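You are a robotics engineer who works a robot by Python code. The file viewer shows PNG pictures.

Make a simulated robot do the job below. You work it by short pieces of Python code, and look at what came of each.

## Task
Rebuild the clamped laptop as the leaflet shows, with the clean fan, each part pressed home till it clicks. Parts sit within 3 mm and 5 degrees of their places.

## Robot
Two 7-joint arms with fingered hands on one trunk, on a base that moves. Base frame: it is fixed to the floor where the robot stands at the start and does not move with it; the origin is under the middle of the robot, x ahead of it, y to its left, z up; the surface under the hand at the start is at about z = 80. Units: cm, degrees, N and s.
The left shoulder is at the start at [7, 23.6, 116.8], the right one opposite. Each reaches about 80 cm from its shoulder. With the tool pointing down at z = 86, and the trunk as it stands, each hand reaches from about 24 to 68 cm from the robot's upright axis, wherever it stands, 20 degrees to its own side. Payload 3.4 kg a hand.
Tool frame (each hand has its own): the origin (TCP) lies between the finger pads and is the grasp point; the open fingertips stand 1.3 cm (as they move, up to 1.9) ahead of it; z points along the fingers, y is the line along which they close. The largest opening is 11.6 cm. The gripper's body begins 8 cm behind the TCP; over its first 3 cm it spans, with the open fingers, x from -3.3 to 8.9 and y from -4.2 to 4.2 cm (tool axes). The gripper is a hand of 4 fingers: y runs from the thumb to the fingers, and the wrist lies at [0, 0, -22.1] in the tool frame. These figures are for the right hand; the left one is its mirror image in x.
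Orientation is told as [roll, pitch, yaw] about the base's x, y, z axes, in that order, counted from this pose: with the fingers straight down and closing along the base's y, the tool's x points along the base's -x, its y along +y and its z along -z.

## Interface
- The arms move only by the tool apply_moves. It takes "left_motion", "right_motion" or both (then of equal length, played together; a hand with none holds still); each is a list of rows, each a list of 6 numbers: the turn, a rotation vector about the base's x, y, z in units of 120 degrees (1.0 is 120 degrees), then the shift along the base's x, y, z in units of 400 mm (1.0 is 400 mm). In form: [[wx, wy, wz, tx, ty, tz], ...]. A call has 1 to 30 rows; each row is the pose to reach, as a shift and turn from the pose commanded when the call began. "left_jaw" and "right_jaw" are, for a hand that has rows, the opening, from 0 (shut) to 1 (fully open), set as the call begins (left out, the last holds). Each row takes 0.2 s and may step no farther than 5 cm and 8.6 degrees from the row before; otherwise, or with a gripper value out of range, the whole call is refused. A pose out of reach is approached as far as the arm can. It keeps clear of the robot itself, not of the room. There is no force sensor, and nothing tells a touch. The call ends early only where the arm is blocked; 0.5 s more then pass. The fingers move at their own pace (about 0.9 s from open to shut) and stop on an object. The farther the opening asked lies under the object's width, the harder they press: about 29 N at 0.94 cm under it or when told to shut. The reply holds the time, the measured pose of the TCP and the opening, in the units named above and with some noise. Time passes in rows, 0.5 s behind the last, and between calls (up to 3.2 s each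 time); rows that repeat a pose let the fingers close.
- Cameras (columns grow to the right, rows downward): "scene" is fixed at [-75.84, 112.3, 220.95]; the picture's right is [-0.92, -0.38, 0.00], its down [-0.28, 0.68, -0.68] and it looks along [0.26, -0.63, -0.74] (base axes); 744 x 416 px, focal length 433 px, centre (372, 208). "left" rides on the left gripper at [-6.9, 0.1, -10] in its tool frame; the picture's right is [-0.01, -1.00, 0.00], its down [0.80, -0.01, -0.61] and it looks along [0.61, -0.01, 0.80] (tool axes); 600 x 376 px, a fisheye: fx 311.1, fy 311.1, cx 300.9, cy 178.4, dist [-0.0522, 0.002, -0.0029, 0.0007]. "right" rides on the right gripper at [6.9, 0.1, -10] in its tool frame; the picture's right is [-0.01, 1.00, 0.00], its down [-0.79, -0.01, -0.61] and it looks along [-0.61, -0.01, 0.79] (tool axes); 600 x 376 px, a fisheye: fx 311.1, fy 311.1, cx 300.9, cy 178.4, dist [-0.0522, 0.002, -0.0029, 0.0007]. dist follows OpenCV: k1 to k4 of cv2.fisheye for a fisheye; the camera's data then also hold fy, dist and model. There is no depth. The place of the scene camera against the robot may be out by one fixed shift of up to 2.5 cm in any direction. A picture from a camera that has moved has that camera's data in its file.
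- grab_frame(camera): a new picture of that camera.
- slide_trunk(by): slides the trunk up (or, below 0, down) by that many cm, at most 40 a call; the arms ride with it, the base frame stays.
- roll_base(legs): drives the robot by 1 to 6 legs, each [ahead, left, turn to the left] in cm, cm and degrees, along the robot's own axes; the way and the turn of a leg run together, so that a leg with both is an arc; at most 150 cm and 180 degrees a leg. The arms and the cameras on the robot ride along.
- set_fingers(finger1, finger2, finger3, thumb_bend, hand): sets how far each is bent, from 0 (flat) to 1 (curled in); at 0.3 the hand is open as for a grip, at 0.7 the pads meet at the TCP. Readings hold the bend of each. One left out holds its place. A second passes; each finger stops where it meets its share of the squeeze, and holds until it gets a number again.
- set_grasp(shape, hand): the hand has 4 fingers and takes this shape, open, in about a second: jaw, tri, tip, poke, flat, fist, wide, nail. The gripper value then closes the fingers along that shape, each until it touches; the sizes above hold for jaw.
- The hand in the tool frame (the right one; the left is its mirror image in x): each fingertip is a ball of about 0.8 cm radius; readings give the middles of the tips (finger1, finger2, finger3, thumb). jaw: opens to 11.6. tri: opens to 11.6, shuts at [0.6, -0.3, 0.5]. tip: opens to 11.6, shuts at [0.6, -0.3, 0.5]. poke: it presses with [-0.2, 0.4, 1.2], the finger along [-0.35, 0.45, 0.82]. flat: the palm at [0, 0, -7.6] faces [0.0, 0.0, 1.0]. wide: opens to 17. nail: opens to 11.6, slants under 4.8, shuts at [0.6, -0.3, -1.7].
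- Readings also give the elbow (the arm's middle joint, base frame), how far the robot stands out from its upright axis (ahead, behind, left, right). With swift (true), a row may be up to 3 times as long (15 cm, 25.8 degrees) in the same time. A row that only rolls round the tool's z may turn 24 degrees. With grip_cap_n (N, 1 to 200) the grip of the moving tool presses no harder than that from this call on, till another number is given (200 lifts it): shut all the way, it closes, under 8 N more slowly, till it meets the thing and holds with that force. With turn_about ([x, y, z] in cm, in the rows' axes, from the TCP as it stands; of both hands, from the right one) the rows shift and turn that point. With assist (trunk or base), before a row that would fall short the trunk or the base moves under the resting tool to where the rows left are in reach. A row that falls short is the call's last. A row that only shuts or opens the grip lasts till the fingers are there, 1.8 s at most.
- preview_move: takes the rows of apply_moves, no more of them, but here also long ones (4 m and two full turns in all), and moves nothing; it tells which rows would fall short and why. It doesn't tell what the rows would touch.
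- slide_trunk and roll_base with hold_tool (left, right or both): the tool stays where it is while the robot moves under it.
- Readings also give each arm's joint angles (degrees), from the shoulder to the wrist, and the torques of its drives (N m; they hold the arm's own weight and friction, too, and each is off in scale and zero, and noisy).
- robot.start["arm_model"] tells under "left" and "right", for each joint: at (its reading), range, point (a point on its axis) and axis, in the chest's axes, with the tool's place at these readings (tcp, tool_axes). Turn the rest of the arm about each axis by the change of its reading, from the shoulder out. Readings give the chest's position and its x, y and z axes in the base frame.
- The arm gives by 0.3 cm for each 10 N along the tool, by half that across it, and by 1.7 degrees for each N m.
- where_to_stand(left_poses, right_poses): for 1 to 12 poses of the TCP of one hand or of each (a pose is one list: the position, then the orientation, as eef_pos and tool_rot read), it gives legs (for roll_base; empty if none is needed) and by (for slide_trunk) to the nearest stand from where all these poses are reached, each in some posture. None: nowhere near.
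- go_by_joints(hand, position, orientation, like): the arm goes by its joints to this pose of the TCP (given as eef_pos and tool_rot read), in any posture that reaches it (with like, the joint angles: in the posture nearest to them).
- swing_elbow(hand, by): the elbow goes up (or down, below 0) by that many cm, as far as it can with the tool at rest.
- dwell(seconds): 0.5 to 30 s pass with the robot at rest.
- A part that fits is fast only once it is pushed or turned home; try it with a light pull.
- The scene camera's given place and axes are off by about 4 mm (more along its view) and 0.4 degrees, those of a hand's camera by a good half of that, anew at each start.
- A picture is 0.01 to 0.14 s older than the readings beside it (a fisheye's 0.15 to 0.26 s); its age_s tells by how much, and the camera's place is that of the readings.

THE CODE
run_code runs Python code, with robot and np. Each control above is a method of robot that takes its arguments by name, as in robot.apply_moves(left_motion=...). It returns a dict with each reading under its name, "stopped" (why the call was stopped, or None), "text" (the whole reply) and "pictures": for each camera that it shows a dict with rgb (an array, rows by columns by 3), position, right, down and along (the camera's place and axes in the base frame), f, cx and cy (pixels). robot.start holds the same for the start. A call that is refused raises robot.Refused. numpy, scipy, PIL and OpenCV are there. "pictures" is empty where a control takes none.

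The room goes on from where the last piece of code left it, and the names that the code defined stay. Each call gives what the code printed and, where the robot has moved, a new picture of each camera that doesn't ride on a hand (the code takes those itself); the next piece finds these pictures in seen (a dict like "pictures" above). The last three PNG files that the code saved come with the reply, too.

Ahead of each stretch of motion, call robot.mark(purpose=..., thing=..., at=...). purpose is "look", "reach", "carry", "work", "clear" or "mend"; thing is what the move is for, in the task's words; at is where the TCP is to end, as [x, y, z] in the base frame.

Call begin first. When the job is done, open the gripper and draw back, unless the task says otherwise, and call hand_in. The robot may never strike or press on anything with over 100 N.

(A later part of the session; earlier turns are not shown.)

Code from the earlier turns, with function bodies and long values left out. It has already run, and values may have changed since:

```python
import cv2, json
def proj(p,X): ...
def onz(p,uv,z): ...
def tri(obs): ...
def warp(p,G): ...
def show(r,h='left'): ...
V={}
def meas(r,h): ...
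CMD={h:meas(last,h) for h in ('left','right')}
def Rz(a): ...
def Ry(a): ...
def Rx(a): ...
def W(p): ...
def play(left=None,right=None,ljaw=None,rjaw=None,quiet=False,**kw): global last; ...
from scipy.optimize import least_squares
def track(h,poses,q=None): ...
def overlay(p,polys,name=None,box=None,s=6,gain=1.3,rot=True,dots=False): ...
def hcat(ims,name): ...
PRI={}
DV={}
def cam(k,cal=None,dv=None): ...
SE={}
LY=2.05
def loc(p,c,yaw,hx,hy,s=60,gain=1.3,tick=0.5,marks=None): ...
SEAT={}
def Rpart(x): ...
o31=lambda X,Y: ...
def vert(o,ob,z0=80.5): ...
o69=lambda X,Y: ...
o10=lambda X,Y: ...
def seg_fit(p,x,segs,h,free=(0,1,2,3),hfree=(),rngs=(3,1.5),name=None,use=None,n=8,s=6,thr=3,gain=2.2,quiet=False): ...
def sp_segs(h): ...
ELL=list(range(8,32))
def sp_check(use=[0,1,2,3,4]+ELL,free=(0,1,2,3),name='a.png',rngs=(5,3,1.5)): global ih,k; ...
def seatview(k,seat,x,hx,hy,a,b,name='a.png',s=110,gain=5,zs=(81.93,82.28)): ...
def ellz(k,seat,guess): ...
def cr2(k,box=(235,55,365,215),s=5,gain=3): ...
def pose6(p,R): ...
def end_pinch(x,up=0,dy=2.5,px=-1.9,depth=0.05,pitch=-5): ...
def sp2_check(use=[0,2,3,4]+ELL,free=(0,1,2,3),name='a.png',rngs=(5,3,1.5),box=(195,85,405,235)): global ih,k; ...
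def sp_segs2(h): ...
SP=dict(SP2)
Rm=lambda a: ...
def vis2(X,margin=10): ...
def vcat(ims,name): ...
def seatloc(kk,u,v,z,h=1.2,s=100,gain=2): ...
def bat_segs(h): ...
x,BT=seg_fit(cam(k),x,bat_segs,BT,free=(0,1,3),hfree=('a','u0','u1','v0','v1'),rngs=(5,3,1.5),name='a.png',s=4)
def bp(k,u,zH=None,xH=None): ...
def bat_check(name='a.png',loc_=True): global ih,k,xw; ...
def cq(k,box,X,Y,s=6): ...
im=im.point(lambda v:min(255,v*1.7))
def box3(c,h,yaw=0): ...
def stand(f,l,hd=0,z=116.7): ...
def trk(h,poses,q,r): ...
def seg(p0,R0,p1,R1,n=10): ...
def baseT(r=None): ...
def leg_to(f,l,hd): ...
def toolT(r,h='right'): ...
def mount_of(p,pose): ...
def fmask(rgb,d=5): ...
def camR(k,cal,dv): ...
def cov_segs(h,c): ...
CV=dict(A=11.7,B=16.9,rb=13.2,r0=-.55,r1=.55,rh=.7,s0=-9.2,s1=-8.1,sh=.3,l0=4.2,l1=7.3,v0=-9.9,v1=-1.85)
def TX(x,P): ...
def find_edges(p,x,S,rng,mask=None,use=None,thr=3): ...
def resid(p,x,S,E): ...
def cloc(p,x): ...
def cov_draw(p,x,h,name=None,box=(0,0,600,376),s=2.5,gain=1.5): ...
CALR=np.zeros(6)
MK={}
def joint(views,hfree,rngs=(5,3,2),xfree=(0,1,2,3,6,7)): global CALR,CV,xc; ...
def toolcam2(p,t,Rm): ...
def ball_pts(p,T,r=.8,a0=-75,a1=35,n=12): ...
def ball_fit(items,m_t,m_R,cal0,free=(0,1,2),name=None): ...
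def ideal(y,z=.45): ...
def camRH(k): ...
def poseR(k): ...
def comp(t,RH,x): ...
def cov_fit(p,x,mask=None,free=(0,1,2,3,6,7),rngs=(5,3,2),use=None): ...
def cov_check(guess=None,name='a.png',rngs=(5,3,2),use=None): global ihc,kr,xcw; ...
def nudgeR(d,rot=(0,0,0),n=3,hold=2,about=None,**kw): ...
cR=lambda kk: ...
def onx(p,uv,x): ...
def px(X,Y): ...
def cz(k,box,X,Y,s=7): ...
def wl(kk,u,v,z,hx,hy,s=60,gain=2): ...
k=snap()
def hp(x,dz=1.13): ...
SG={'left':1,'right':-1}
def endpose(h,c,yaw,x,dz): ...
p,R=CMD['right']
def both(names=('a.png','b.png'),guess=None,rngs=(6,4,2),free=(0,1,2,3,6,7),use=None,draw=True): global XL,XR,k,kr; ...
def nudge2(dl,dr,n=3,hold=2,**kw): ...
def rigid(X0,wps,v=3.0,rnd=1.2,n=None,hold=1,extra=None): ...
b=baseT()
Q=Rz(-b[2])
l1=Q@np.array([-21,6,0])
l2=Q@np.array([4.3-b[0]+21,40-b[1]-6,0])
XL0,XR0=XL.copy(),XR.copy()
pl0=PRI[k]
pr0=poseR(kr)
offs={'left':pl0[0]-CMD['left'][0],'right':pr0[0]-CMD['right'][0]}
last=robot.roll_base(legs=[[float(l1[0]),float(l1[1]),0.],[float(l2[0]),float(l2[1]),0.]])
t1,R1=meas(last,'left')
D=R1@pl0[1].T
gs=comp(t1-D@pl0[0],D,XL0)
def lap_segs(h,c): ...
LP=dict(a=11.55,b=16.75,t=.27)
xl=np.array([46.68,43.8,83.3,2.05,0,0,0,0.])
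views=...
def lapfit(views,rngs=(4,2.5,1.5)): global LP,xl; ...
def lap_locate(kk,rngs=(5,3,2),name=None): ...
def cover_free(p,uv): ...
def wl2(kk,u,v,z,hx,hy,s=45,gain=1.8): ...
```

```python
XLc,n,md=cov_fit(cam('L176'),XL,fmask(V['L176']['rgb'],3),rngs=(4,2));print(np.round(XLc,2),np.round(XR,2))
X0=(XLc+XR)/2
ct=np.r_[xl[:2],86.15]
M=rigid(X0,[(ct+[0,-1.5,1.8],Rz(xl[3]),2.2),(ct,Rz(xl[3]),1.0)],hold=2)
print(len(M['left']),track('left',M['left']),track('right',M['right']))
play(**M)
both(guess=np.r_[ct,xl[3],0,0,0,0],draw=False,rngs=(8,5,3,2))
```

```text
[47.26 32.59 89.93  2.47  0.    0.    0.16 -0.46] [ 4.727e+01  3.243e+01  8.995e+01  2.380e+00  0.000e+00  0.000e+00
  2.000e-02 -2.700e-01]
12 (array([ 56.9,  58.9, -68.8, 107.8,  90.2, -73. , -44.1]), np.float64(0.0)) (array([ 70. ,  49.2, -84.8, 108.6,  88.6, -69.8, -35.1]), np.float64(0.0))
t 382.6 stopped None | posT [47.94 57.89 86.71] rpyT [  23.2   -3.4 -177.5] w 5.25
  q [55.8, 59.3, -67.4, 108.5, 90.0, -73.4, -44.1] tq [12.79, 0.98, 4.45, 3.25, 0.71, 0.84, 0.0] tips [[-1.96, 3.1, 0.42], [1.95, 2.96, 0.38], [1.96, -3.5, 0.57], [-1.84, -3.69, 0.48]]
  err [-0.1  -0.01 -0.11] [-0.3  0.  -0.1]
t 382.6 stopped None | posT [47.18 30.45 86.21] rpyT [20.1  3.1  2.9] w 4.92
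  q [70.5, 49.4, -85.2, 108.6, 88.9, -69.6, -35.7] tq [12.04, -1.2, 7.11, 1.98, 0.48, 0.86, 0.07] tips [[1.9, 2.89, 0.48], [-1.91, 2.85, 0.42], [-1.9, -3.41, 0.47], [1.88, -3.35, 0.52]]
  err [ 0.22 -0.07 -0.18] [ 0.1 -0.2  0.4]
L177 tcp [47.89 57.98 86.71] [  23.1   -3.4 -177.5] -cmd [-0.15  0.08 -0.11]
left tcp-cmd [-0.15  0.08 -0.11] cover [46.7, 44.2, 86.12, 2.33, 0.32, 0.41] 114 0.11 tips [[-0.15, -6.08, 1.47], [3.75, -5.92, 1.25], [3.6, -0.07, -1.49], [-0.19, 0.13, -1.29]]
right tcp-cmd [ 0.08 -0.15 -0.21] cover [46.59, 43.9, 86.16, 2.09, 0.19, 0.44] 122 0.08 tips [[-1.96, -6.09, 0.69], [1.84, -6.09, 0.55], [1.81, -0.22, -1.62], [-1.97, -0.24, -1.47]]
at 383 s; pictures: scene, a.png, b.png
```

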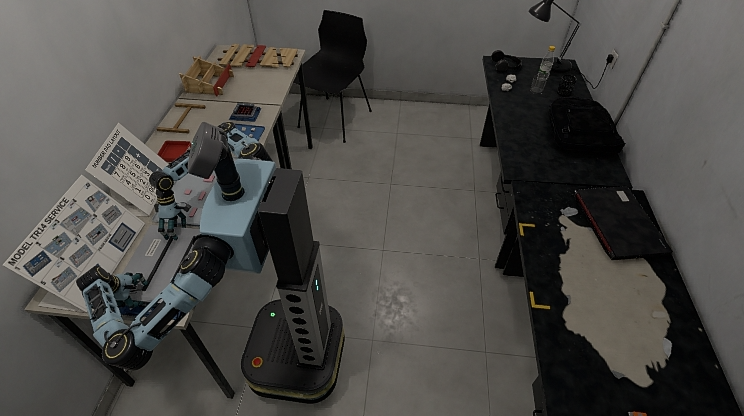

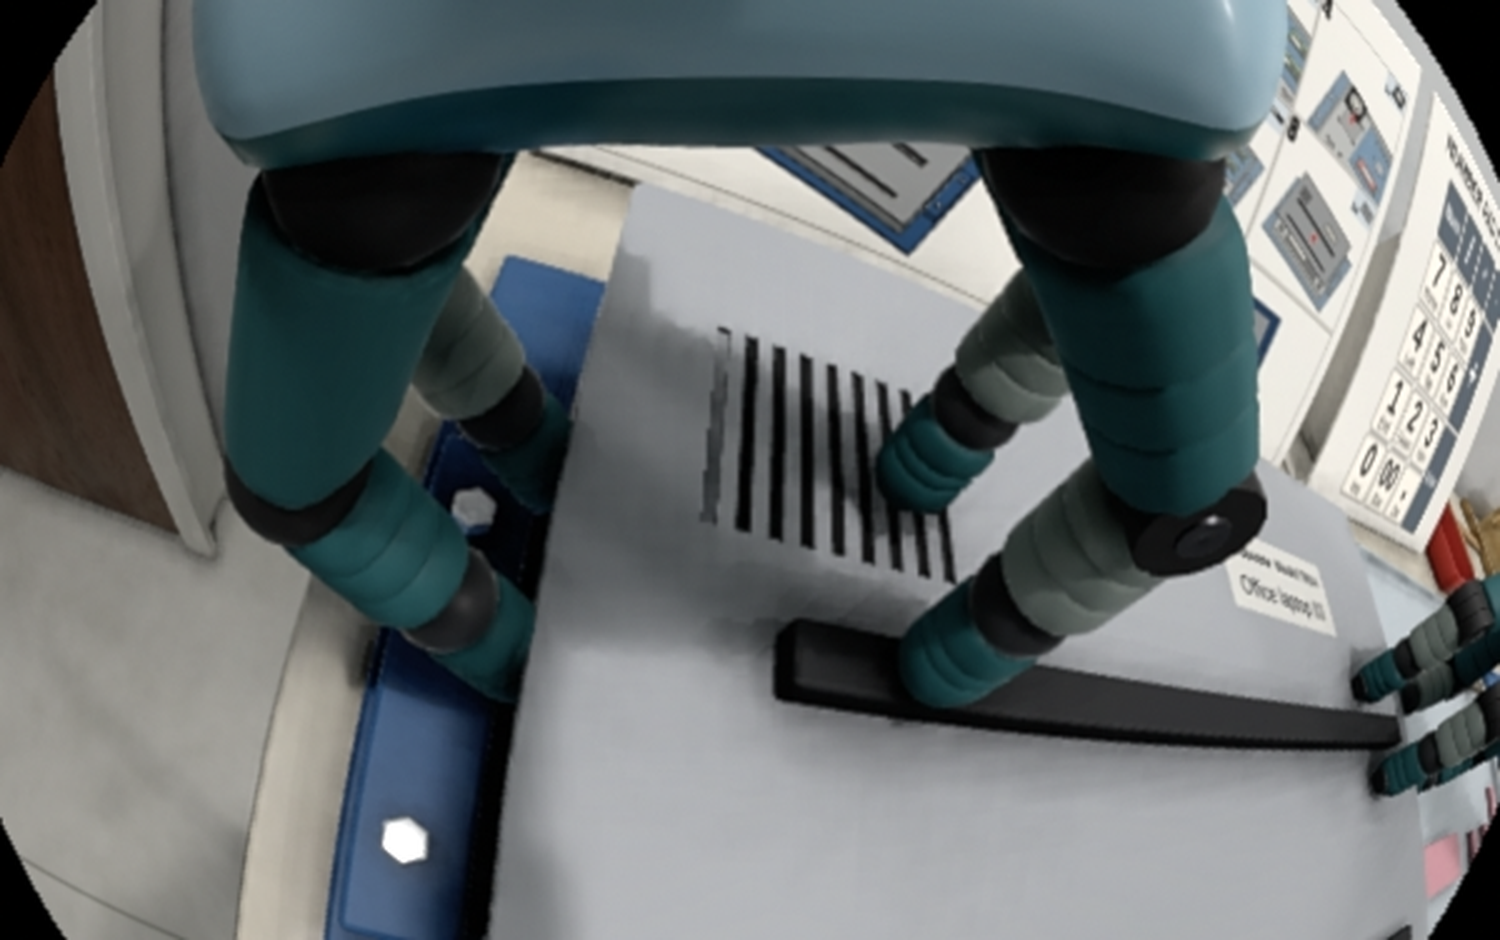

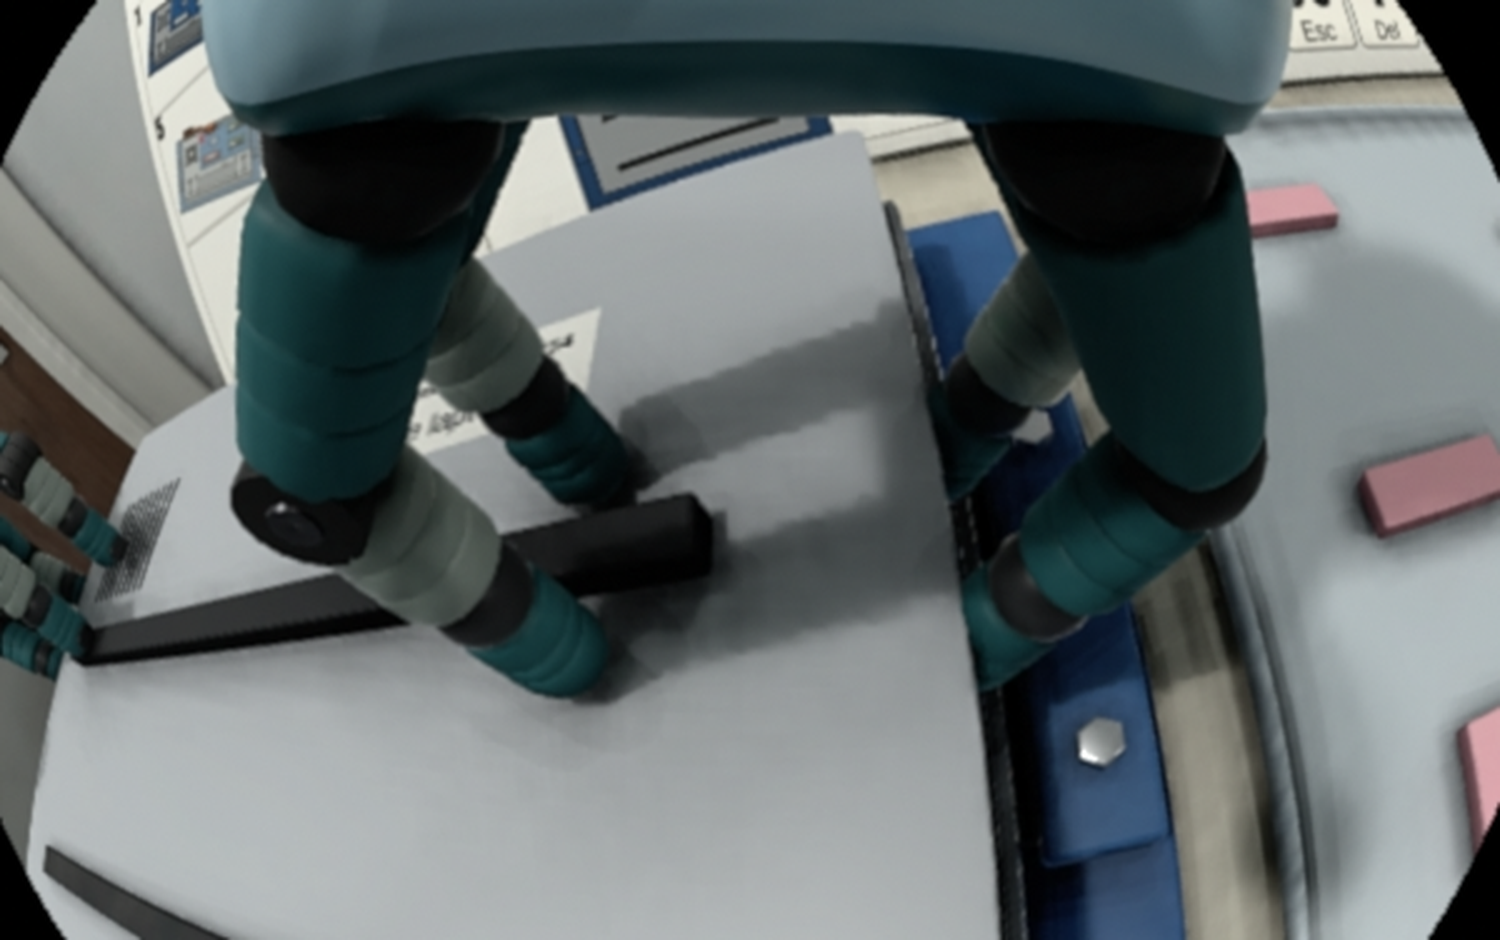

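```python
def bolt(p,X,name=None,s=40,h=1.0):
    """centre of the hexagon's top, in the plane z of X"""
    a=h-(np.arange(int(2*h*s))+.5)/s;A,B=np.meshgrid(a,a,indexing='ij');G=np.array(X)+np.stack([A,B,0*A],-1)
    im=warp(p,G)[...,0].astype(np.float32);bg=np.percentile(im,25);fg=np.percentile(im[(A**2+B**2)<.35**2],35);m=(im>(bg+fg)/2).astype(np.uint8)
    n,lab,st,ce=cv2.connectedComponentsWithStats(m);j=lab[int(h*s),int(h*s)]
    if j==0:return None,0
    mm=lab==j;return np.array([X[0]+A[mm].mean(),X[1]+B[mm].mean(),X[2]]),round(float(np.sqrt(mm.sum()/s/s/np.pi)),2)
BO={}
for nm,u,v,ks in (('LN',-3.5,18.55,['L176','L133','L4','L2']),('LF',3.5,18.55,['L176','L133','L4','L2']),('RN',-3.5,-18.55,['L149','L146','L4','L1','L0']),('RF',3.5,-18.55,['L166','L4','L1','L0'])):
    X=TX(xl,[u,v,0]);X[2]=82.5;obs=[]
    for kk in ks:
        try:c,r=bolt(cam(kk),X)
        except Exception as e:c=None
        if c is not None and .35<r<.62:
            obs.append((cam(kk),proj(cam(kk),c)));print(nm,kk,np.round(Rpart(xl).T@(c-xl[:3]),2),r)
    if len(obs)>1:
        Y,e=tri(obs);print('   ',np.round(Rpart(xl).T@(Y-xl[:3]),2))
def boltcheck():
    out={}
    for h,p,x in (('left',cam(k),XL),('right',camR(kr,CALR,np.zeros(6)),XR)):
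        for u in(-3.5,3.5):
            X=TX(xl,[u,SG[h]*18.55,0]);X[2]=82.5;c,r=bolt(p,X)
            if c is not None:print(h,u,'bolt in laptop frame',np.round(Rpart(xl).T@(c-xl[:3]),2)[:2],r,'in cover frame',np.round(Rz(x[3]).T@(c-x[:3]),2))
        print(h,'cover',np.round(Rpart(xl).T@(x[:3]-xl[:3]),2),'end',np.round(Rpart(xl).T@(TX(x,[0,SG[h]*CV['B'],0])-xl[:3]),2),'dyaw',round(x[3]-xl[3],2))
boltcheck()
```

```text
LN L176 [-3.47 18.5  -0.81] 0.46
LN L133 [-3.41 18.59 -0.81] 0.45
    [-3.45 18.54 -0.8 ]
LF L176 [ 3.53 18.51 -0.81] 0.45
LF L133 [ 3.53 18.66 -0.81] 0.5
LF L4 [ 3.53 18.56 -0.81] 0.45
    [ 3.58 18.64 -0.89]
RN L149 [ -3.5  -18.54  -0.81] 0.45
RN L146 [ -3.48 -18.54  -0.81] 0.46
RN L4 [ -3.48 -18.52  -0.81] 0.46
RN L1 [ -3.5  -18.54  -0.81] 0.47
RN L0 [ -3.45 -18.5   -0.81] 0.42
    [ -3.48 -18.53  -0.81]
RF L166 [  3.54 -18.51  -0.81] 0.45
RF L4 [  3.56 -18.47  -0.81] 0.43
RF L1 [  3.51 -18.49  -0.81] 0.44
RF L0 [  3.49 -18.52  -0.81] 0.42
    [  3.53 -18.5   -0.81]
left -3.5 bolt in laptop frame [-3.5  18.59] 0.4 in cover frame [-3.37 18.24 -3.62]
left 3.5 bolt in laptop frame [ 3.49 18.61] 0.47 in cover frame [ 3.62 18.23 -3.62]
left cover [-0.04  0.36  2.8 ] end [-0.13 17.14  2.9 ] dyaw 0.28
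right -3.5 bolt in laptop frame [ -3.57 -18.68] 0.43 in cover frame [ -3.42 -18.75  -3.66]
right 3.5 bolt in laptop frame [  3.77 -18.88] 0.69 in cover frame [  3.91 -18.96  -3.66]
right cover [-0.16  0.07  2.84] end [ -0.15 -16.71   2.79] dyaw 0.03
at 383 s; pictures: none, as the robot has not moved
```

```python
X0=(XL+XR)/2
ct=X0[:3]+Rz(LY)@np.array([.07,-.21,-.5])
Rt=Rz(X0[3])@Rx(X0[6]-.2)@Ry(X0[7]-.4)
M=rigid(X0,[(ct,Rt,.3)],n=3,rnd=.6,hold=2)
play(**M)
both(guess=np.r_[ct,X0[3],0,0,0,0],names=(None,None),rngs=(6,4,2));boltcheck()
```

```text
t 383.8 stopped None | posT [48.01 57.55 86.25] rpyT [  23.2   -3.1 -177.6] w 5.26
  q [55.4, 58.7, -67.7, 108.4, 89.2, -72.6, -44.0] tq [12.86, 1.38, 4.46, 4.11, 0.76, 0.76, 0.01] tips [[-1.96, 3.1, 0.42], [1.95, 2.96, 0.38], [1.96, -3.5, 0.57], [-1.84, -3.69, 0.48]]
  err [-0.1  -0.14 -0.03] [-0.1  0.1 -0.2]
t 383.8 stopped None | posT [47.42 30.17 85.94] rpyT [20.1  3.1  3. ] w 4.93
  q [70.1, 49.6, -85.2, 108.1, 89.0, -69.4, -36.6] tq [12.37, -0.82, 7.22, 2.04, 0.5, 0.91, 0.11] tips [[1.9, 2.89, 0.48], [-1.91, 2.85, 0.42], [-1.9, -3.41, 0.47], [1.88, -3.35, 0.52]]
  err [ 0.39 -0.15  0.  ] [0.3 0.2 0.5]
L178 tcp [47.96 57.51 86.28] [  23.2   -3.  -177.6] -cmd [-0.15 -0.19 -0.  ]
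left tcp-cmd [-0.15 -0.19 -0.  ] cover [46.8, 43.67, 85.73, 2.3, -0.31, -0.12] 114 0.05 tips [[-0.19, -6.03, 1.55], [3.71, -5.88, 1.32], [3.56, -0.0, -1.37], [-0.23, 0.2, -1.15]]
right tcp-cmd [ 0.18 -0.23 -0.1 ] cover [46.72, 43.61, 85.72, 2.17, -0.34, -0.06] 128 0.1 tips [[-1.94, -6.1, 0.7], [1.87, -6.1, 0.52], [1.82, -0.24, -1.7], [-1.96, -0.26, -1.51]]
left -3.5 bolt in laptop frame [-3.49 18.46] 0.4 in cover frame [-3.45 18.64 -3.23]
left 3.5 bolt in laptop frame [ 3.54 18.47] 0.47 in cover frame [ 3.57 18.62 -3.23]
left cover [ 0.04 -0.17  2.41] end [-0.03 16.62  2.32] dyaw 0.24
right -3.5 bolt in laptop frame [ -3.53 -18.65] 0.44 in cover frame [ -3.53 -18.41  -3.22]
right 3.5 bolt in laptop frame [  3.47 -18.87] 0.87 in cover frame [  3.47 -18.65  -3.22]
right cover [-0.04 -0.23  2.41] end [-1.000e-02 -1.701e+01  2.510e+00] dyaw 0.11
at 384 s; pictures: scene
```

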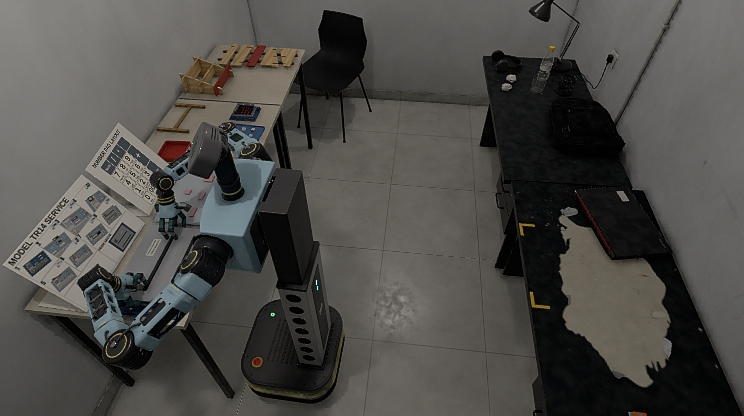

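```python
nudge2([0,.36,-.28],[0,-.36,-.24],n=4,hold=2)
both(guess=(XL+XR)/2+[0,0,-.6,0,0,0,0,0],draw=False,rngs=(10,6,4,2));boltcheck()
```

```text
t 385.7 stopped None | posT [48.11 57.84 85.88] rpyT [  23.2   -3.1 -177.5] w 5.12
  q [55.0, 58.9, -67.8, 108.1, 89.1, -72.3, -44.5] tq [13.96, 1.49, 4.49, 2.78, 0.44, 0.38, 0.04] tips [[-1.89, 3.22, 0.45], [1.95, 2.96, 0.38], [2.0, -3.37, 0.51], [-1.93, -3.45, 0.55]]
  err [ 0.01 -0.22 -0.12] [-0.1  0.1 -0.1]
t 385.7 stopped None | posT [47.42 29.95 85.85] rpyT [20.1  3.1  3. ] w 4.69
  q [70.0, 49.7, -85.2, 107.8, 88.9, -69.3, -37.0] tq [11.83, 0.82, 6.61, 1.4, 0.19, 0.43, 0.07] tips [[1.9, 2.89, 0.48], [-1.96, 2.88, 0.52], [-1.88, -3.18, 0.43], [1.96, -3.29, 0.47]]
  err [ 0.38 -0.    0.15] [0.3 0.2 0.5]
L179 tcp [47.99 57.78 86.  ] [  23.2   -3.  -177.5] -cmd [-0.11 -0.28  0.  ]
left tcp-cmd [-0.11 -0.28  0.  ] cover [46.92, 43.76, 85.55, 2.63, -0.58, -0.75] 114 0.08 tips [[-0.12, -5.97, 1.52], [3.71, -5.71, 1.23], [3.61, 0.08, -1.33], [-0.32, 0.14, -1.14]]
right tcp-cmd [ 0.34 -0.03 -0.  ] cover [46.84, 43.73, 85.47, 2.31, -0.76, -0.63] 126 0.11 tips [[-1.91, -5.82, 0.74], [1.94, -5.86, 0.44], [1.78, -0.16, -1.61], [-2.05, -0.03, -1.43]]
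left -3.5 bolt in laptop frame [-3.44 18.44] 0.4 in cover frame [-3.42 18.57 -3.05]
left 3.5 bolt in laptop frame [ 3.61 18.48] 0.48 in cover frame [ 3.63 18.53 -3.05]
left cover [ 0.16 -0.09  2.24] end [-0.   16.7   2.07] dyaw 0.57
right -3.5 bolt in laptop frame [ -3.5  -18.62] 0.43 in cover frame [ -3.66 -18.49  -2.97]
right 3.5 bolt in laptop frame [  3.54 -18.88] 0.84 in cover frame [  3.37 -18.79  -2.97]
right cover [ 0.08 -0.11  2.15] end [  0.16 -16.89   2.38] dyaw 0.26
at 386 s; pictures: scene, a.png, b.png
```

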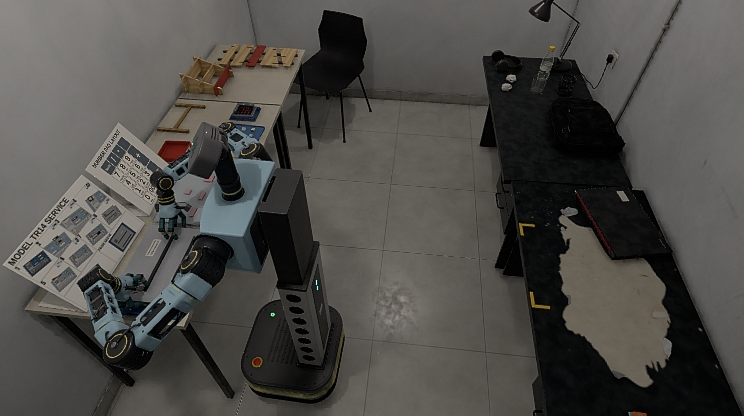

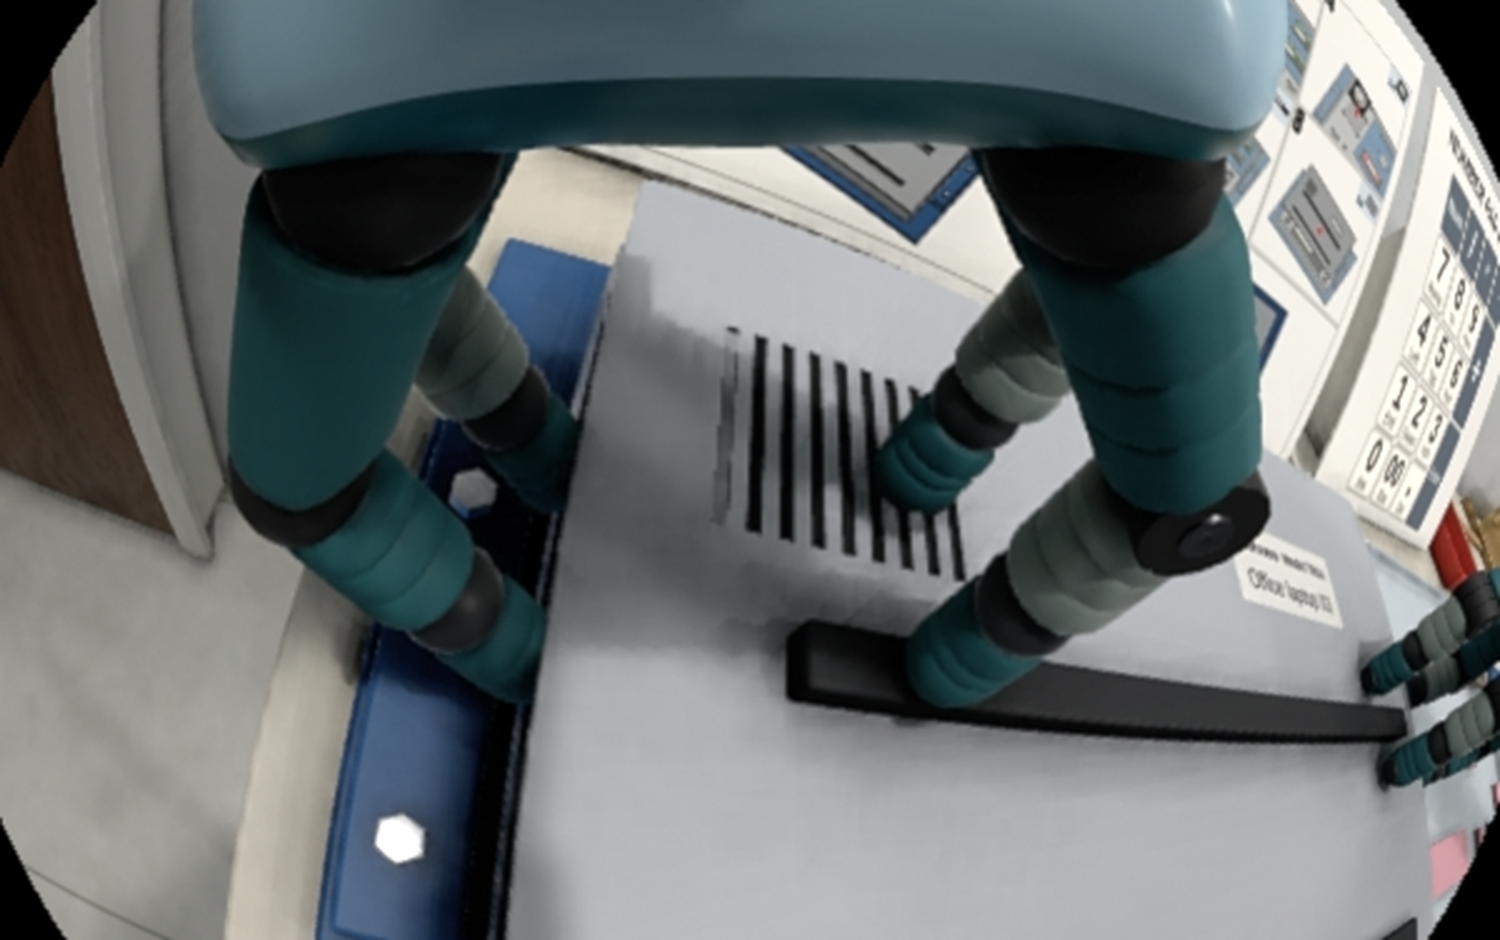

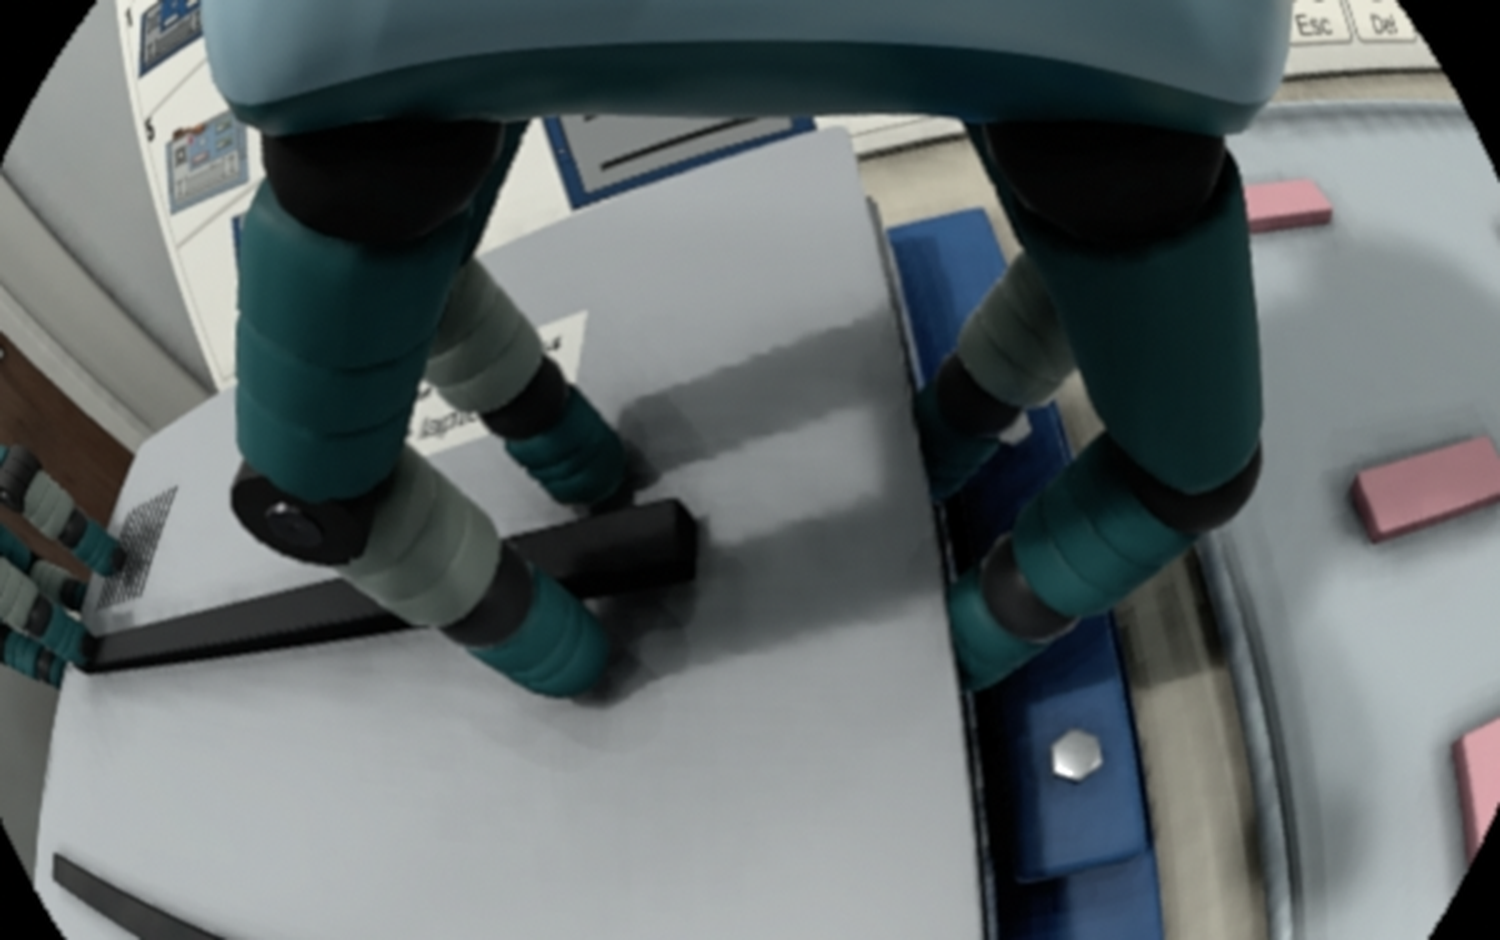

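```python
both();boltcheck()
print(last['text'])
```

```text
L180 tcp [47.99 57.78 86.  ] [  23.2   -3.  -177.5] -cmd [-0.11 -0.28  0.  ]
left tcp-cmd [-0.11 -0.28  0.  ] cover [46.92, 43.76, 85.56, 2.63, -0.57, -0.71] 117 0.08 tips [[-0.11, -5.98, 1.51], [3.72, -5.72, 1.22], [3.61, 0.07, -1.34], [-0.31, 0.14, -1.15]]
right tcp-cmd [ 0.34 -0.03 -0.  ] cover [46.84, 43.74, 85.47, 2.32, -0.76, -0.63] 125 0.11 tips [[-1.91, -5.81, 0.74], [1.94, -5.85, 0.44], [1.78, -0.15, -1.6], [-2.05, -0.03, -1.43]]
left -3.5 bolt in laptop frame [-3.44 18.44] 0.4 in cover frame [-3.42 18.56 -3.06]
left 3.5 bolt in laptop frame [ 3.61 18.48] 0.48 in cover frame [ 3.64 18.53 -3.06]
left cover [ 0.16 -0.08  2.25] end [-1.00e-02  1.67e+01  2.08e+00] dyaw 0.57
right -3.5 bolt in laptop frame [ -3.5  -18.62] 0.43 in cover frame [ -3.67 -18.5   -2.97]
right 3.5 bolt in laptop frame [  3.55 -18.88] 0.83 in cover frame [  3.38 -18.8   -2.97]
right cover [ 0.08 -0.1   2.15] end [  0.16 -16.88   2.37] dyaw 0.26
t: 385.7
left_eef_pos: [32.69, 67.76, 85.88]
left_tool_rot: [23.2, -3.1, -163.5]
left_width: 5.12
left_shape: jaw
left_bend: [0.53, 0.55, 0.52, 0.51]
left_fingertips: [[-1.89, 3.22, 0.45], [1.95, 2.96, 0.38], [2.0, -3.37, 0.51], [-1.93, -3.45, 0.55]]
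left_joint angles: [55.0, 58.9, -67.8, 108.1, 89.1, -72.3, -44.5]
left_joint torques: [13.96, 1.49, 4.49, 2.78, 0.44, 0.38, 0.04]
left_elbow: [3.68, 89.81, 108.91]
right_eef_pos: [38.77, 40.53, 85.85]
right_tool_rot: [20.1, 3.1, 17.0]
right_width: 4.69
right_shape: jaw
right_bend: [0.55, 0.55, 0.54, 0.53]
right_fingertips: [[1.9, 2.89, 0.48], [-1.96, 2.88, 0.52], [-1.88, -3.18, 0.43], [1.96, -3.29, 0.47]]
right_joint angles: [70.0, 49.7, -85.2, 107.8, 88.9, -69.3, -37.0]
right_joint torques: [11.83, 0.82, 6.61, 1.4, 0.19, 0.43, 0.07]
right_elbow: [30.46, 5.56, 110.68]
left joints allow a turn about the tool's z of: [120.0, -210.0]
right joints allow a turn about the tool's z of: [210.0, -130.0]
trunk travel left (down, up): [-68.0, 26.0]
robot x, y, heading: [-5.38, 40.6, 14.5]
stands out: [49.4, 26.3, 52.9, 49.1]
chest position: [-4.94, 40.56, 117.19]
chest axes: [[0.9684, 0.2493, -0.0026], [-0.2493, 0.9684, -0.0003], [0.0024, 0.001, 1.0]]
at 386 s; pictures: a.png, b.png
```

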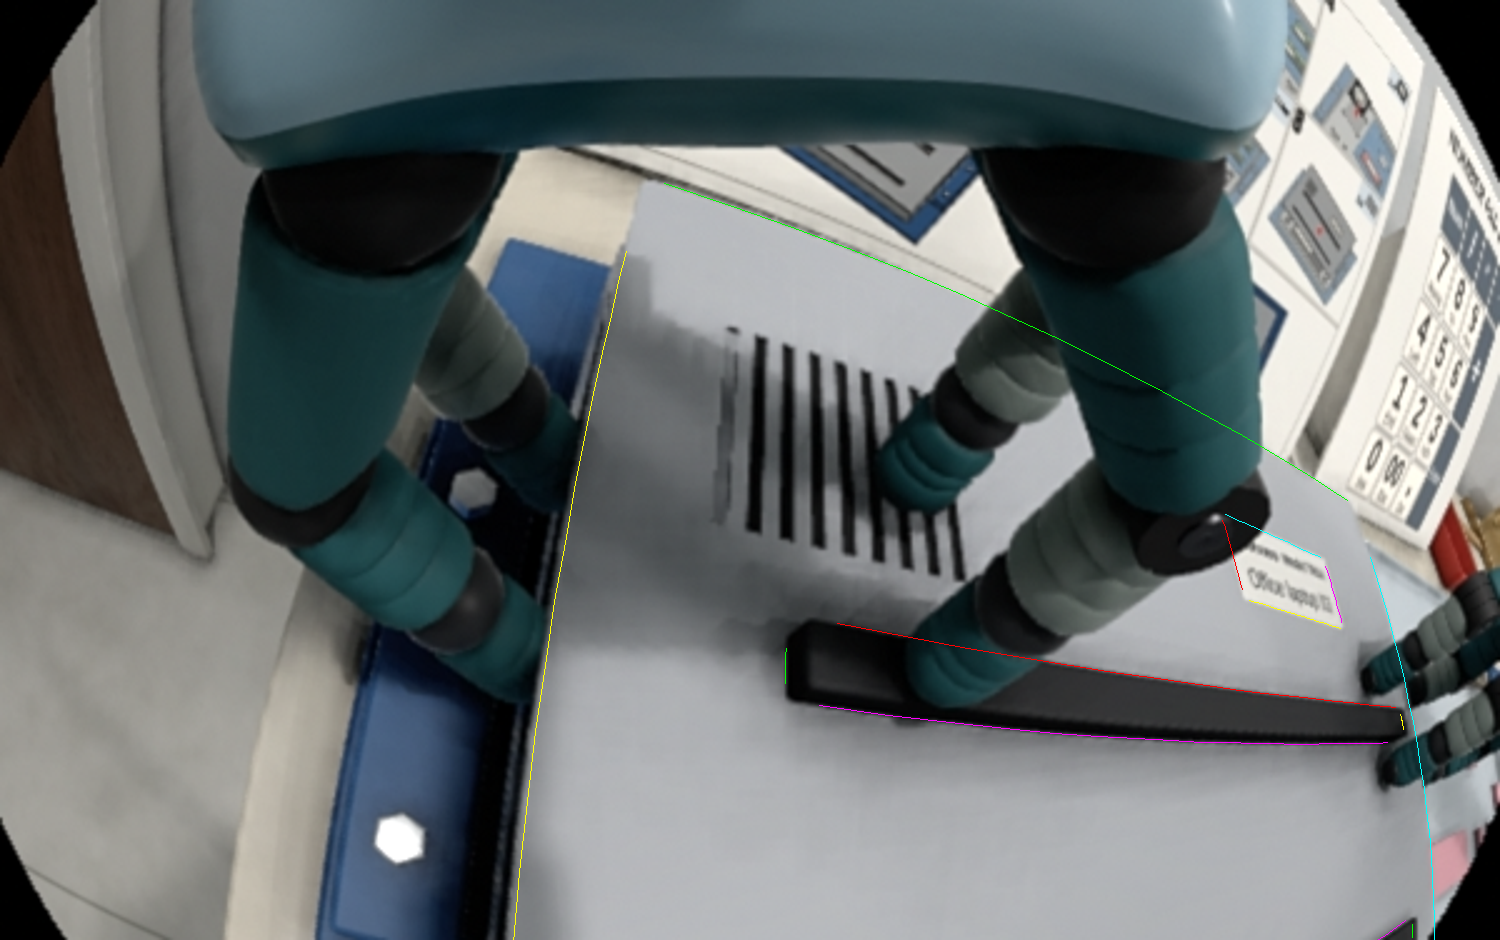

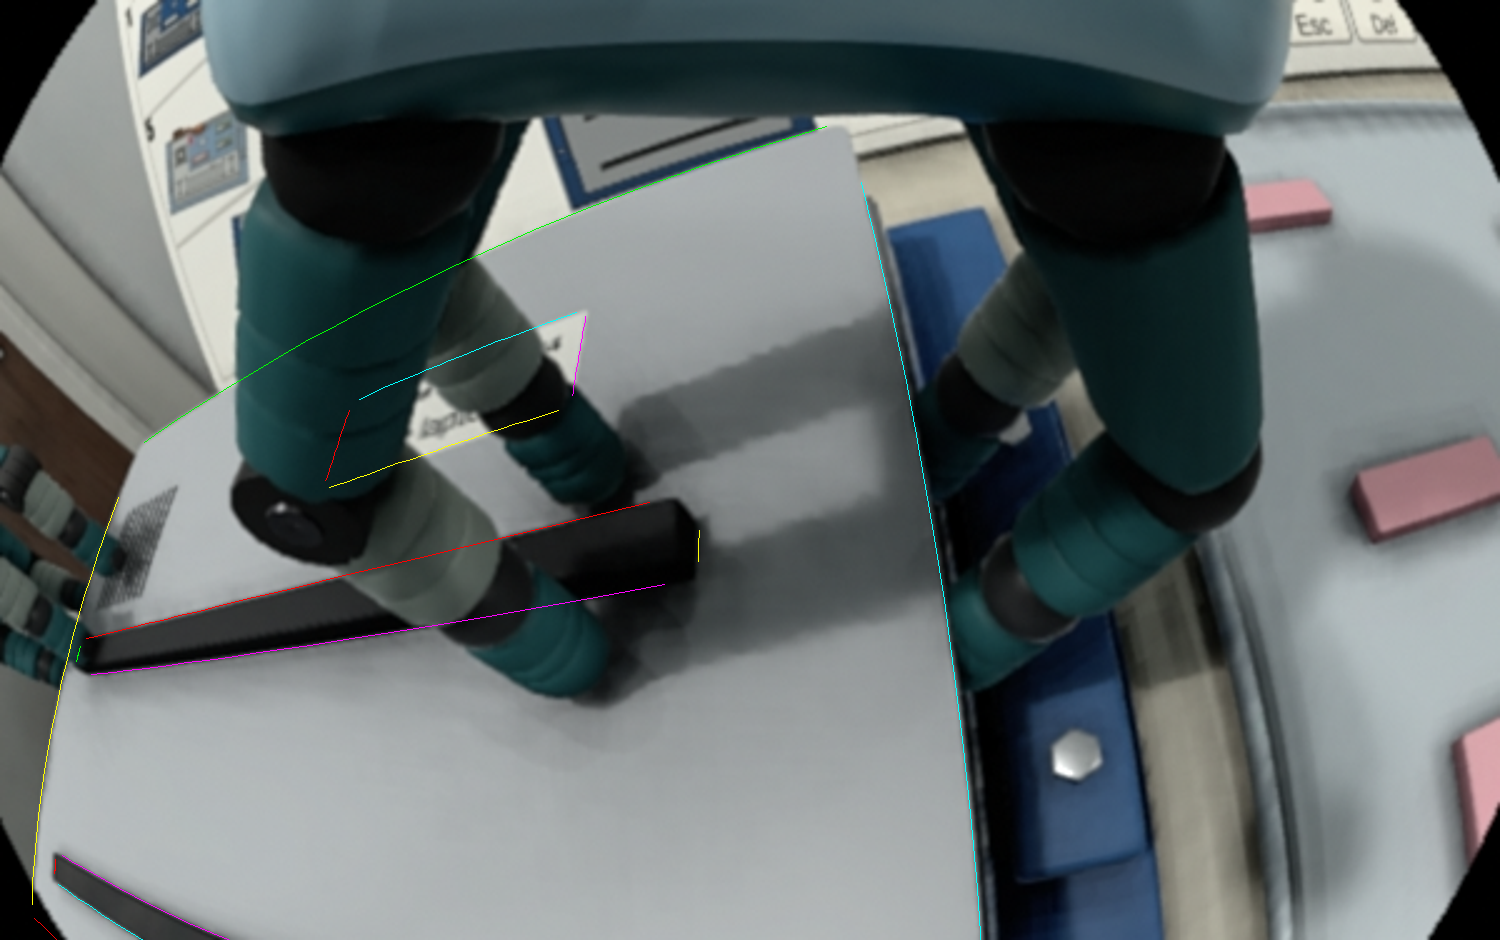

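```python
robot.mark(purpose="carry",thing="cover",at=list(W(np.array([47.4,43.9,85.6]))))
r=nudge2([0,.30,-.14],[-.10,-.40,-.12])
both();boltcheck()
```

```text
t 387.4 stopped None | posT [48.14 58.17 85.85] rpyT [  23.1   -3.1 -177.5] w 5.84
  q [54.9, 59.3, -67.6, 107.9, 89.3, -72.3, -45.1] tq [13.51, 2.32, 4.34, 2.52, 0.38, 0.28, 0.02] tips [[-1.8, 3.59, 0.49], [1.82, 3.57, 0.41], [1.87, -3.63, 0.56], [-1.92, -3.76, 0.48]]
  err [ 0.05 -0.18 -0.01] [-0.   0.1 -0.1]
t 387.4 stopped None | posT [47.38 29.58 85.65] rpyT [20.1  3.1  3. ] w 5.49
  q [69.7, 50.6, -85.2, 108.2, 88.9, -69.1, -37.5] tq [11.83, 0.49, 6.38, 1.16, 0.09, 0.21, 0.08] tips [[1.92, 3.49, 0.5], [-1.88, 3.49, 0.46], [-1.92, -3.49, 0.53], [1.94, -3.6, 0.52]]
  err [0.43 0.03 0.07] [0.3 0.2 0.5]
L181 tcp [48.04 58.14 85.88] [  23.1   -3.  -177.5] -cmd [-0.05 -0.22  0.02]
left tcp-cmd [-0.05 -0.22  0.02] cover [46.91, 42.58, 85.33, 4.52, 2.35, 1.02] 36 0.39 tips [[0.46, -4.73, 1.11], [4.08, -4.82, 1.06], [4.27, 1.61, -2.17], [0.49, 1.91, -2.03]]
right tcp-cmd [0.43 0.11 0.06] cover [46.97, 43.96, 84.26, 2.24, 2.55, -0.0] 124 0.11 tips [[-2.06, -6.02, 2.68], [1.73, -6.04, 2.5], [1.71, 0.6, 0.35], [-2.14, 0.74, 0.54]]
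left -3.5 bolt in laptop frame [-3.46 18.51] 0.41 in cover frame [-2.71 19.91 -2.83]
left 3.5 bolt in laptop frame [ 3.56 18.55] 0.46 in cover frame [ 4.3  19.64 -2.83]
left cover [ 0.11 -1.26  2.02] end [-0.61 15.49  2.71] dyaw 2.47
right -3.5 bolt in laptop frame [ -3.31 -18.47] 0.43 in cover frame [ -3.59 -18.57  -1.76]
right cover [0.22 0.11 0.95] end [  0.27 -16.66   0.2 ] dyaw 0.18
at 387 s; pictures: scene, a.png, b.png
```

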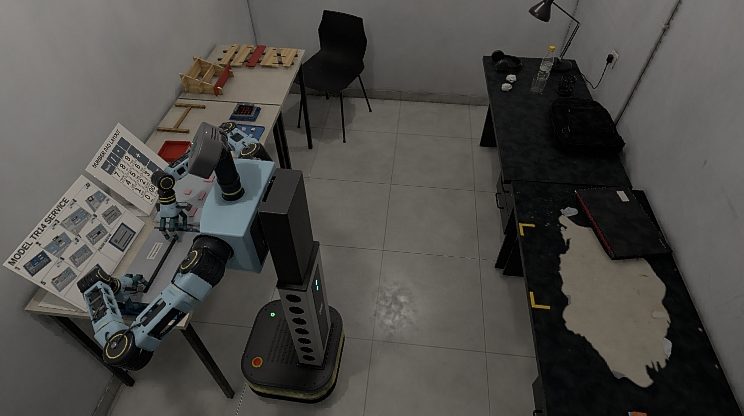

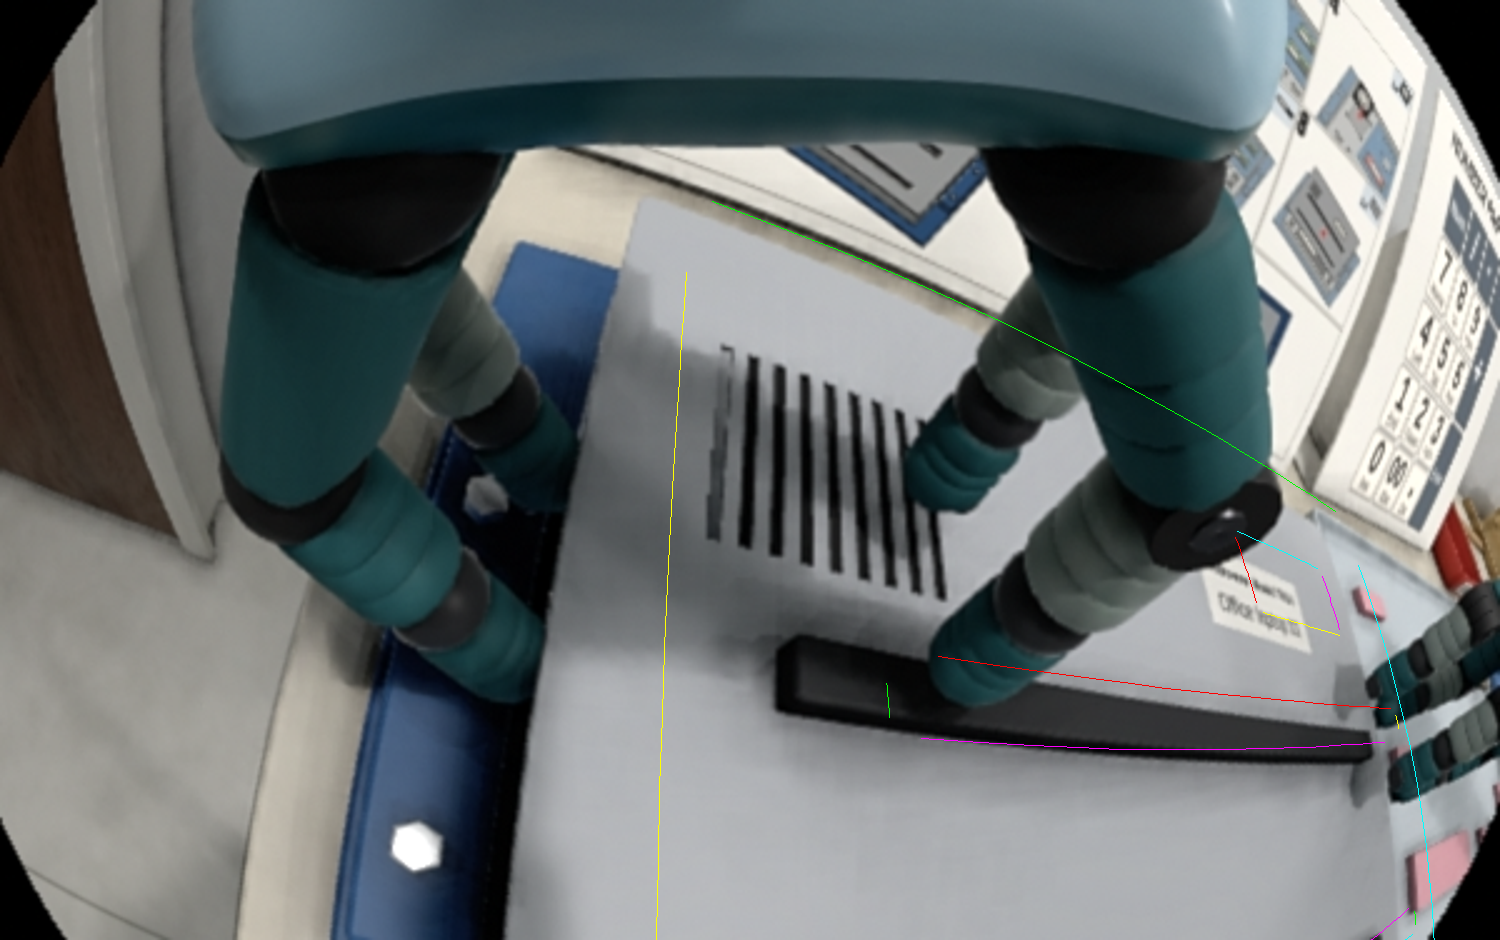

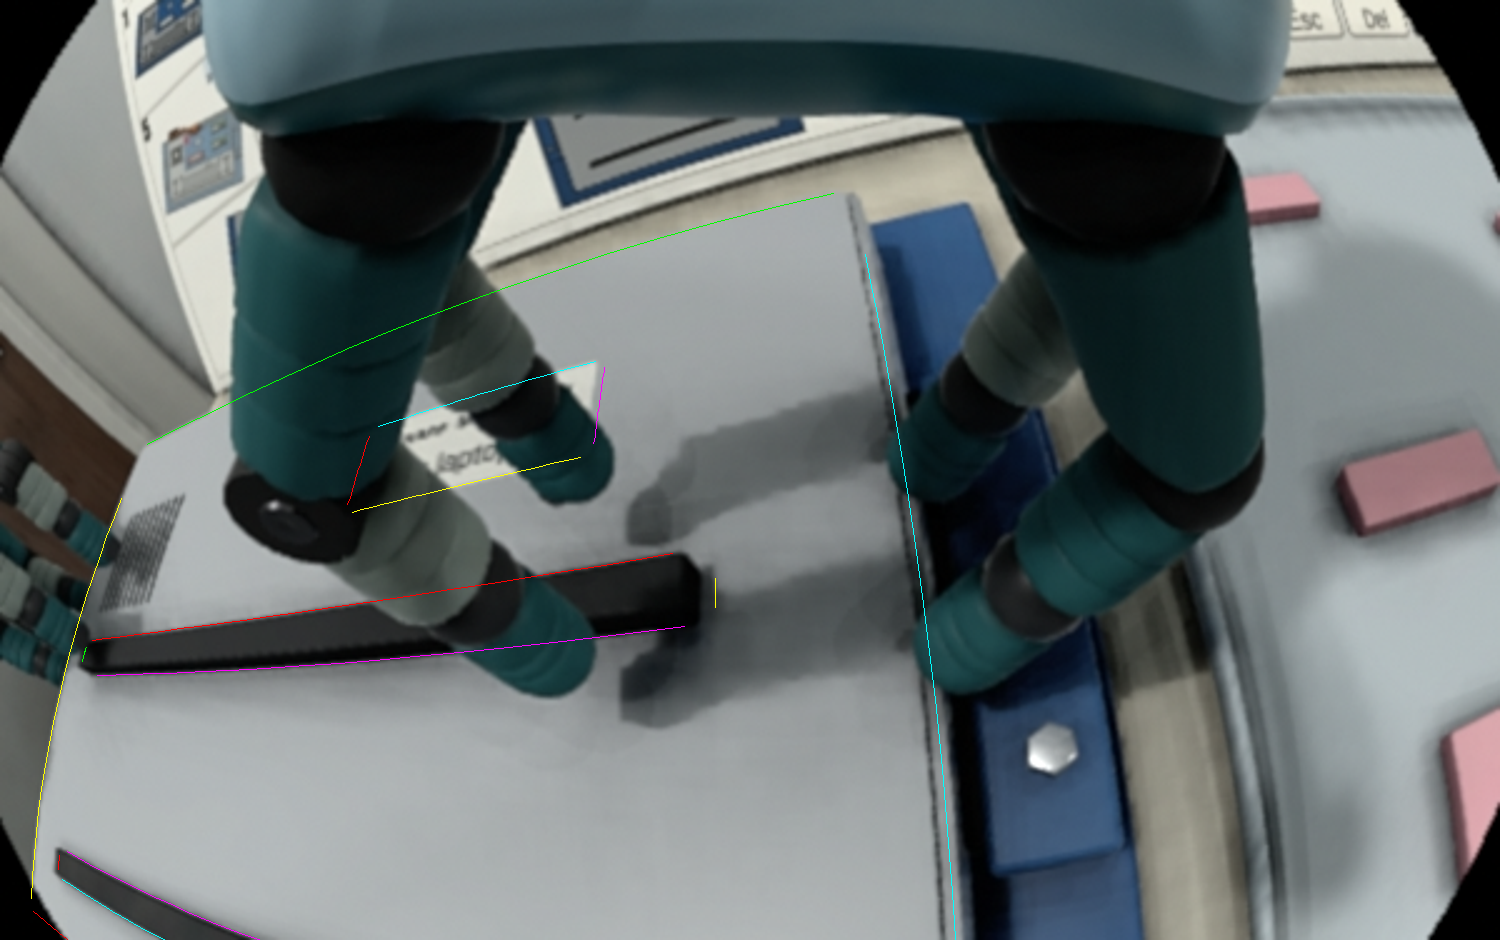

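```python
both(names=(None,None),guess=XR.copy(),rngs=(8,6,4,2));boltcheck()
from PIL import Image
im=V[kr]['rgb'];Image.fromarray(im[50:376,280:460]).resize((180*5,326*5),Image.LANCZOS).save('a.png')
p=cam(k);cov_draw(p,XL,CV,'b.png')
```

```text
L182 tcp [48.04 58.14 85.88] [  23.1   -3.  -177.5] -cmd [-0.05 -0.22  0.02]
left tcp-cmd [-0.05 -0.22  0.02] cover [46.86, 44.06, 84.2, 2.22, 2.4, -0.28] 129 0.07 tips [[-0.0, -6.16, 2.29], [3.62, -6.1, 2.15], [3.47, 0.33, -1.09], [-0.32, 0.48, -0.86]]
right tcp-cmd [0.43 0.11 0.06] cover [46.95, 44.2, 84.29, 2.16, 2.44, 0.14] 125 0.12 tips [[-2.05, -5.76, 2.63], [1.75, -5.79, 2.47], [1.74, 0.85, 0.3], [-2.11, 1.0, 0.49]]
left -3.5 bolt in laptop frame [-3.46 18.51] 0.41 in cover frame [-3.52 18.3  -1.7 ]
left 3.5 bolt in laptop frame [ 3.56 18.55] 0.46 in cover frame [ 3.49 18.32 -1.7 ]
left cover [0.12 0.22 0.89] end [ 0.07 16.99  1.59] dyaw 0.16
right -3.5 bolt in laptop frame [ -3.31 -18.47] 0.43 in cover frame [ -3.56 -18.83  -1.79]
right cover [0.21 0.36 0.98] end [  0.24 -16.41   0.26] dyaw 0.11
Traceback (most recent call last):
  File "code250", line 3, in <module>
    im=V[kr]['rgb'];Image.fromarray(im[50:376,280:460]).resize((180*5,326*5),Image.LANCZOS).save('a.png')
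                    ~~~~~~~~~~~~~~~^^^^^^^^^^^^^^^^^^^^
TypeError: Cannot handle this data type: (1, 1, 3), <f8
at 387 s; pictures: none, as the robot has not moved
```

```python
im=V[kr]['rgb'].clip(0,255).astype(np.uint8);Image.fromarray(im[60:376,300:440]).resize((140*4,316*4),Image.LANCZOS).save('a.png')
p=cam(k);cov_draw(p,XL,CV,'b.png')
print(CV)
```

```text
{'A': np.float64(11.459927245003579), 'B': np.float64(16.7827229216322), 'rb': np.float64(13.005933806328013), 'r0': np.float64(-0.5982719748407532), 'r1': np.float64(0.5982566845672831), 'rh': np.float64(0.6493912756284017), 's0': np.float64(-9.138268999178232), 's1': np.float64(-7.948243762681772), 'sh': np.float64(0.10396414644010404), 'l0': np.float64(3.951012458007155), 'l1': np.float64(6.968013348614928), 'v0': np.float64(-10.023236868435504), 'v1': np.float64(-2.0131546094925183)}
at 387 s; pictures: a.png, b.png
```

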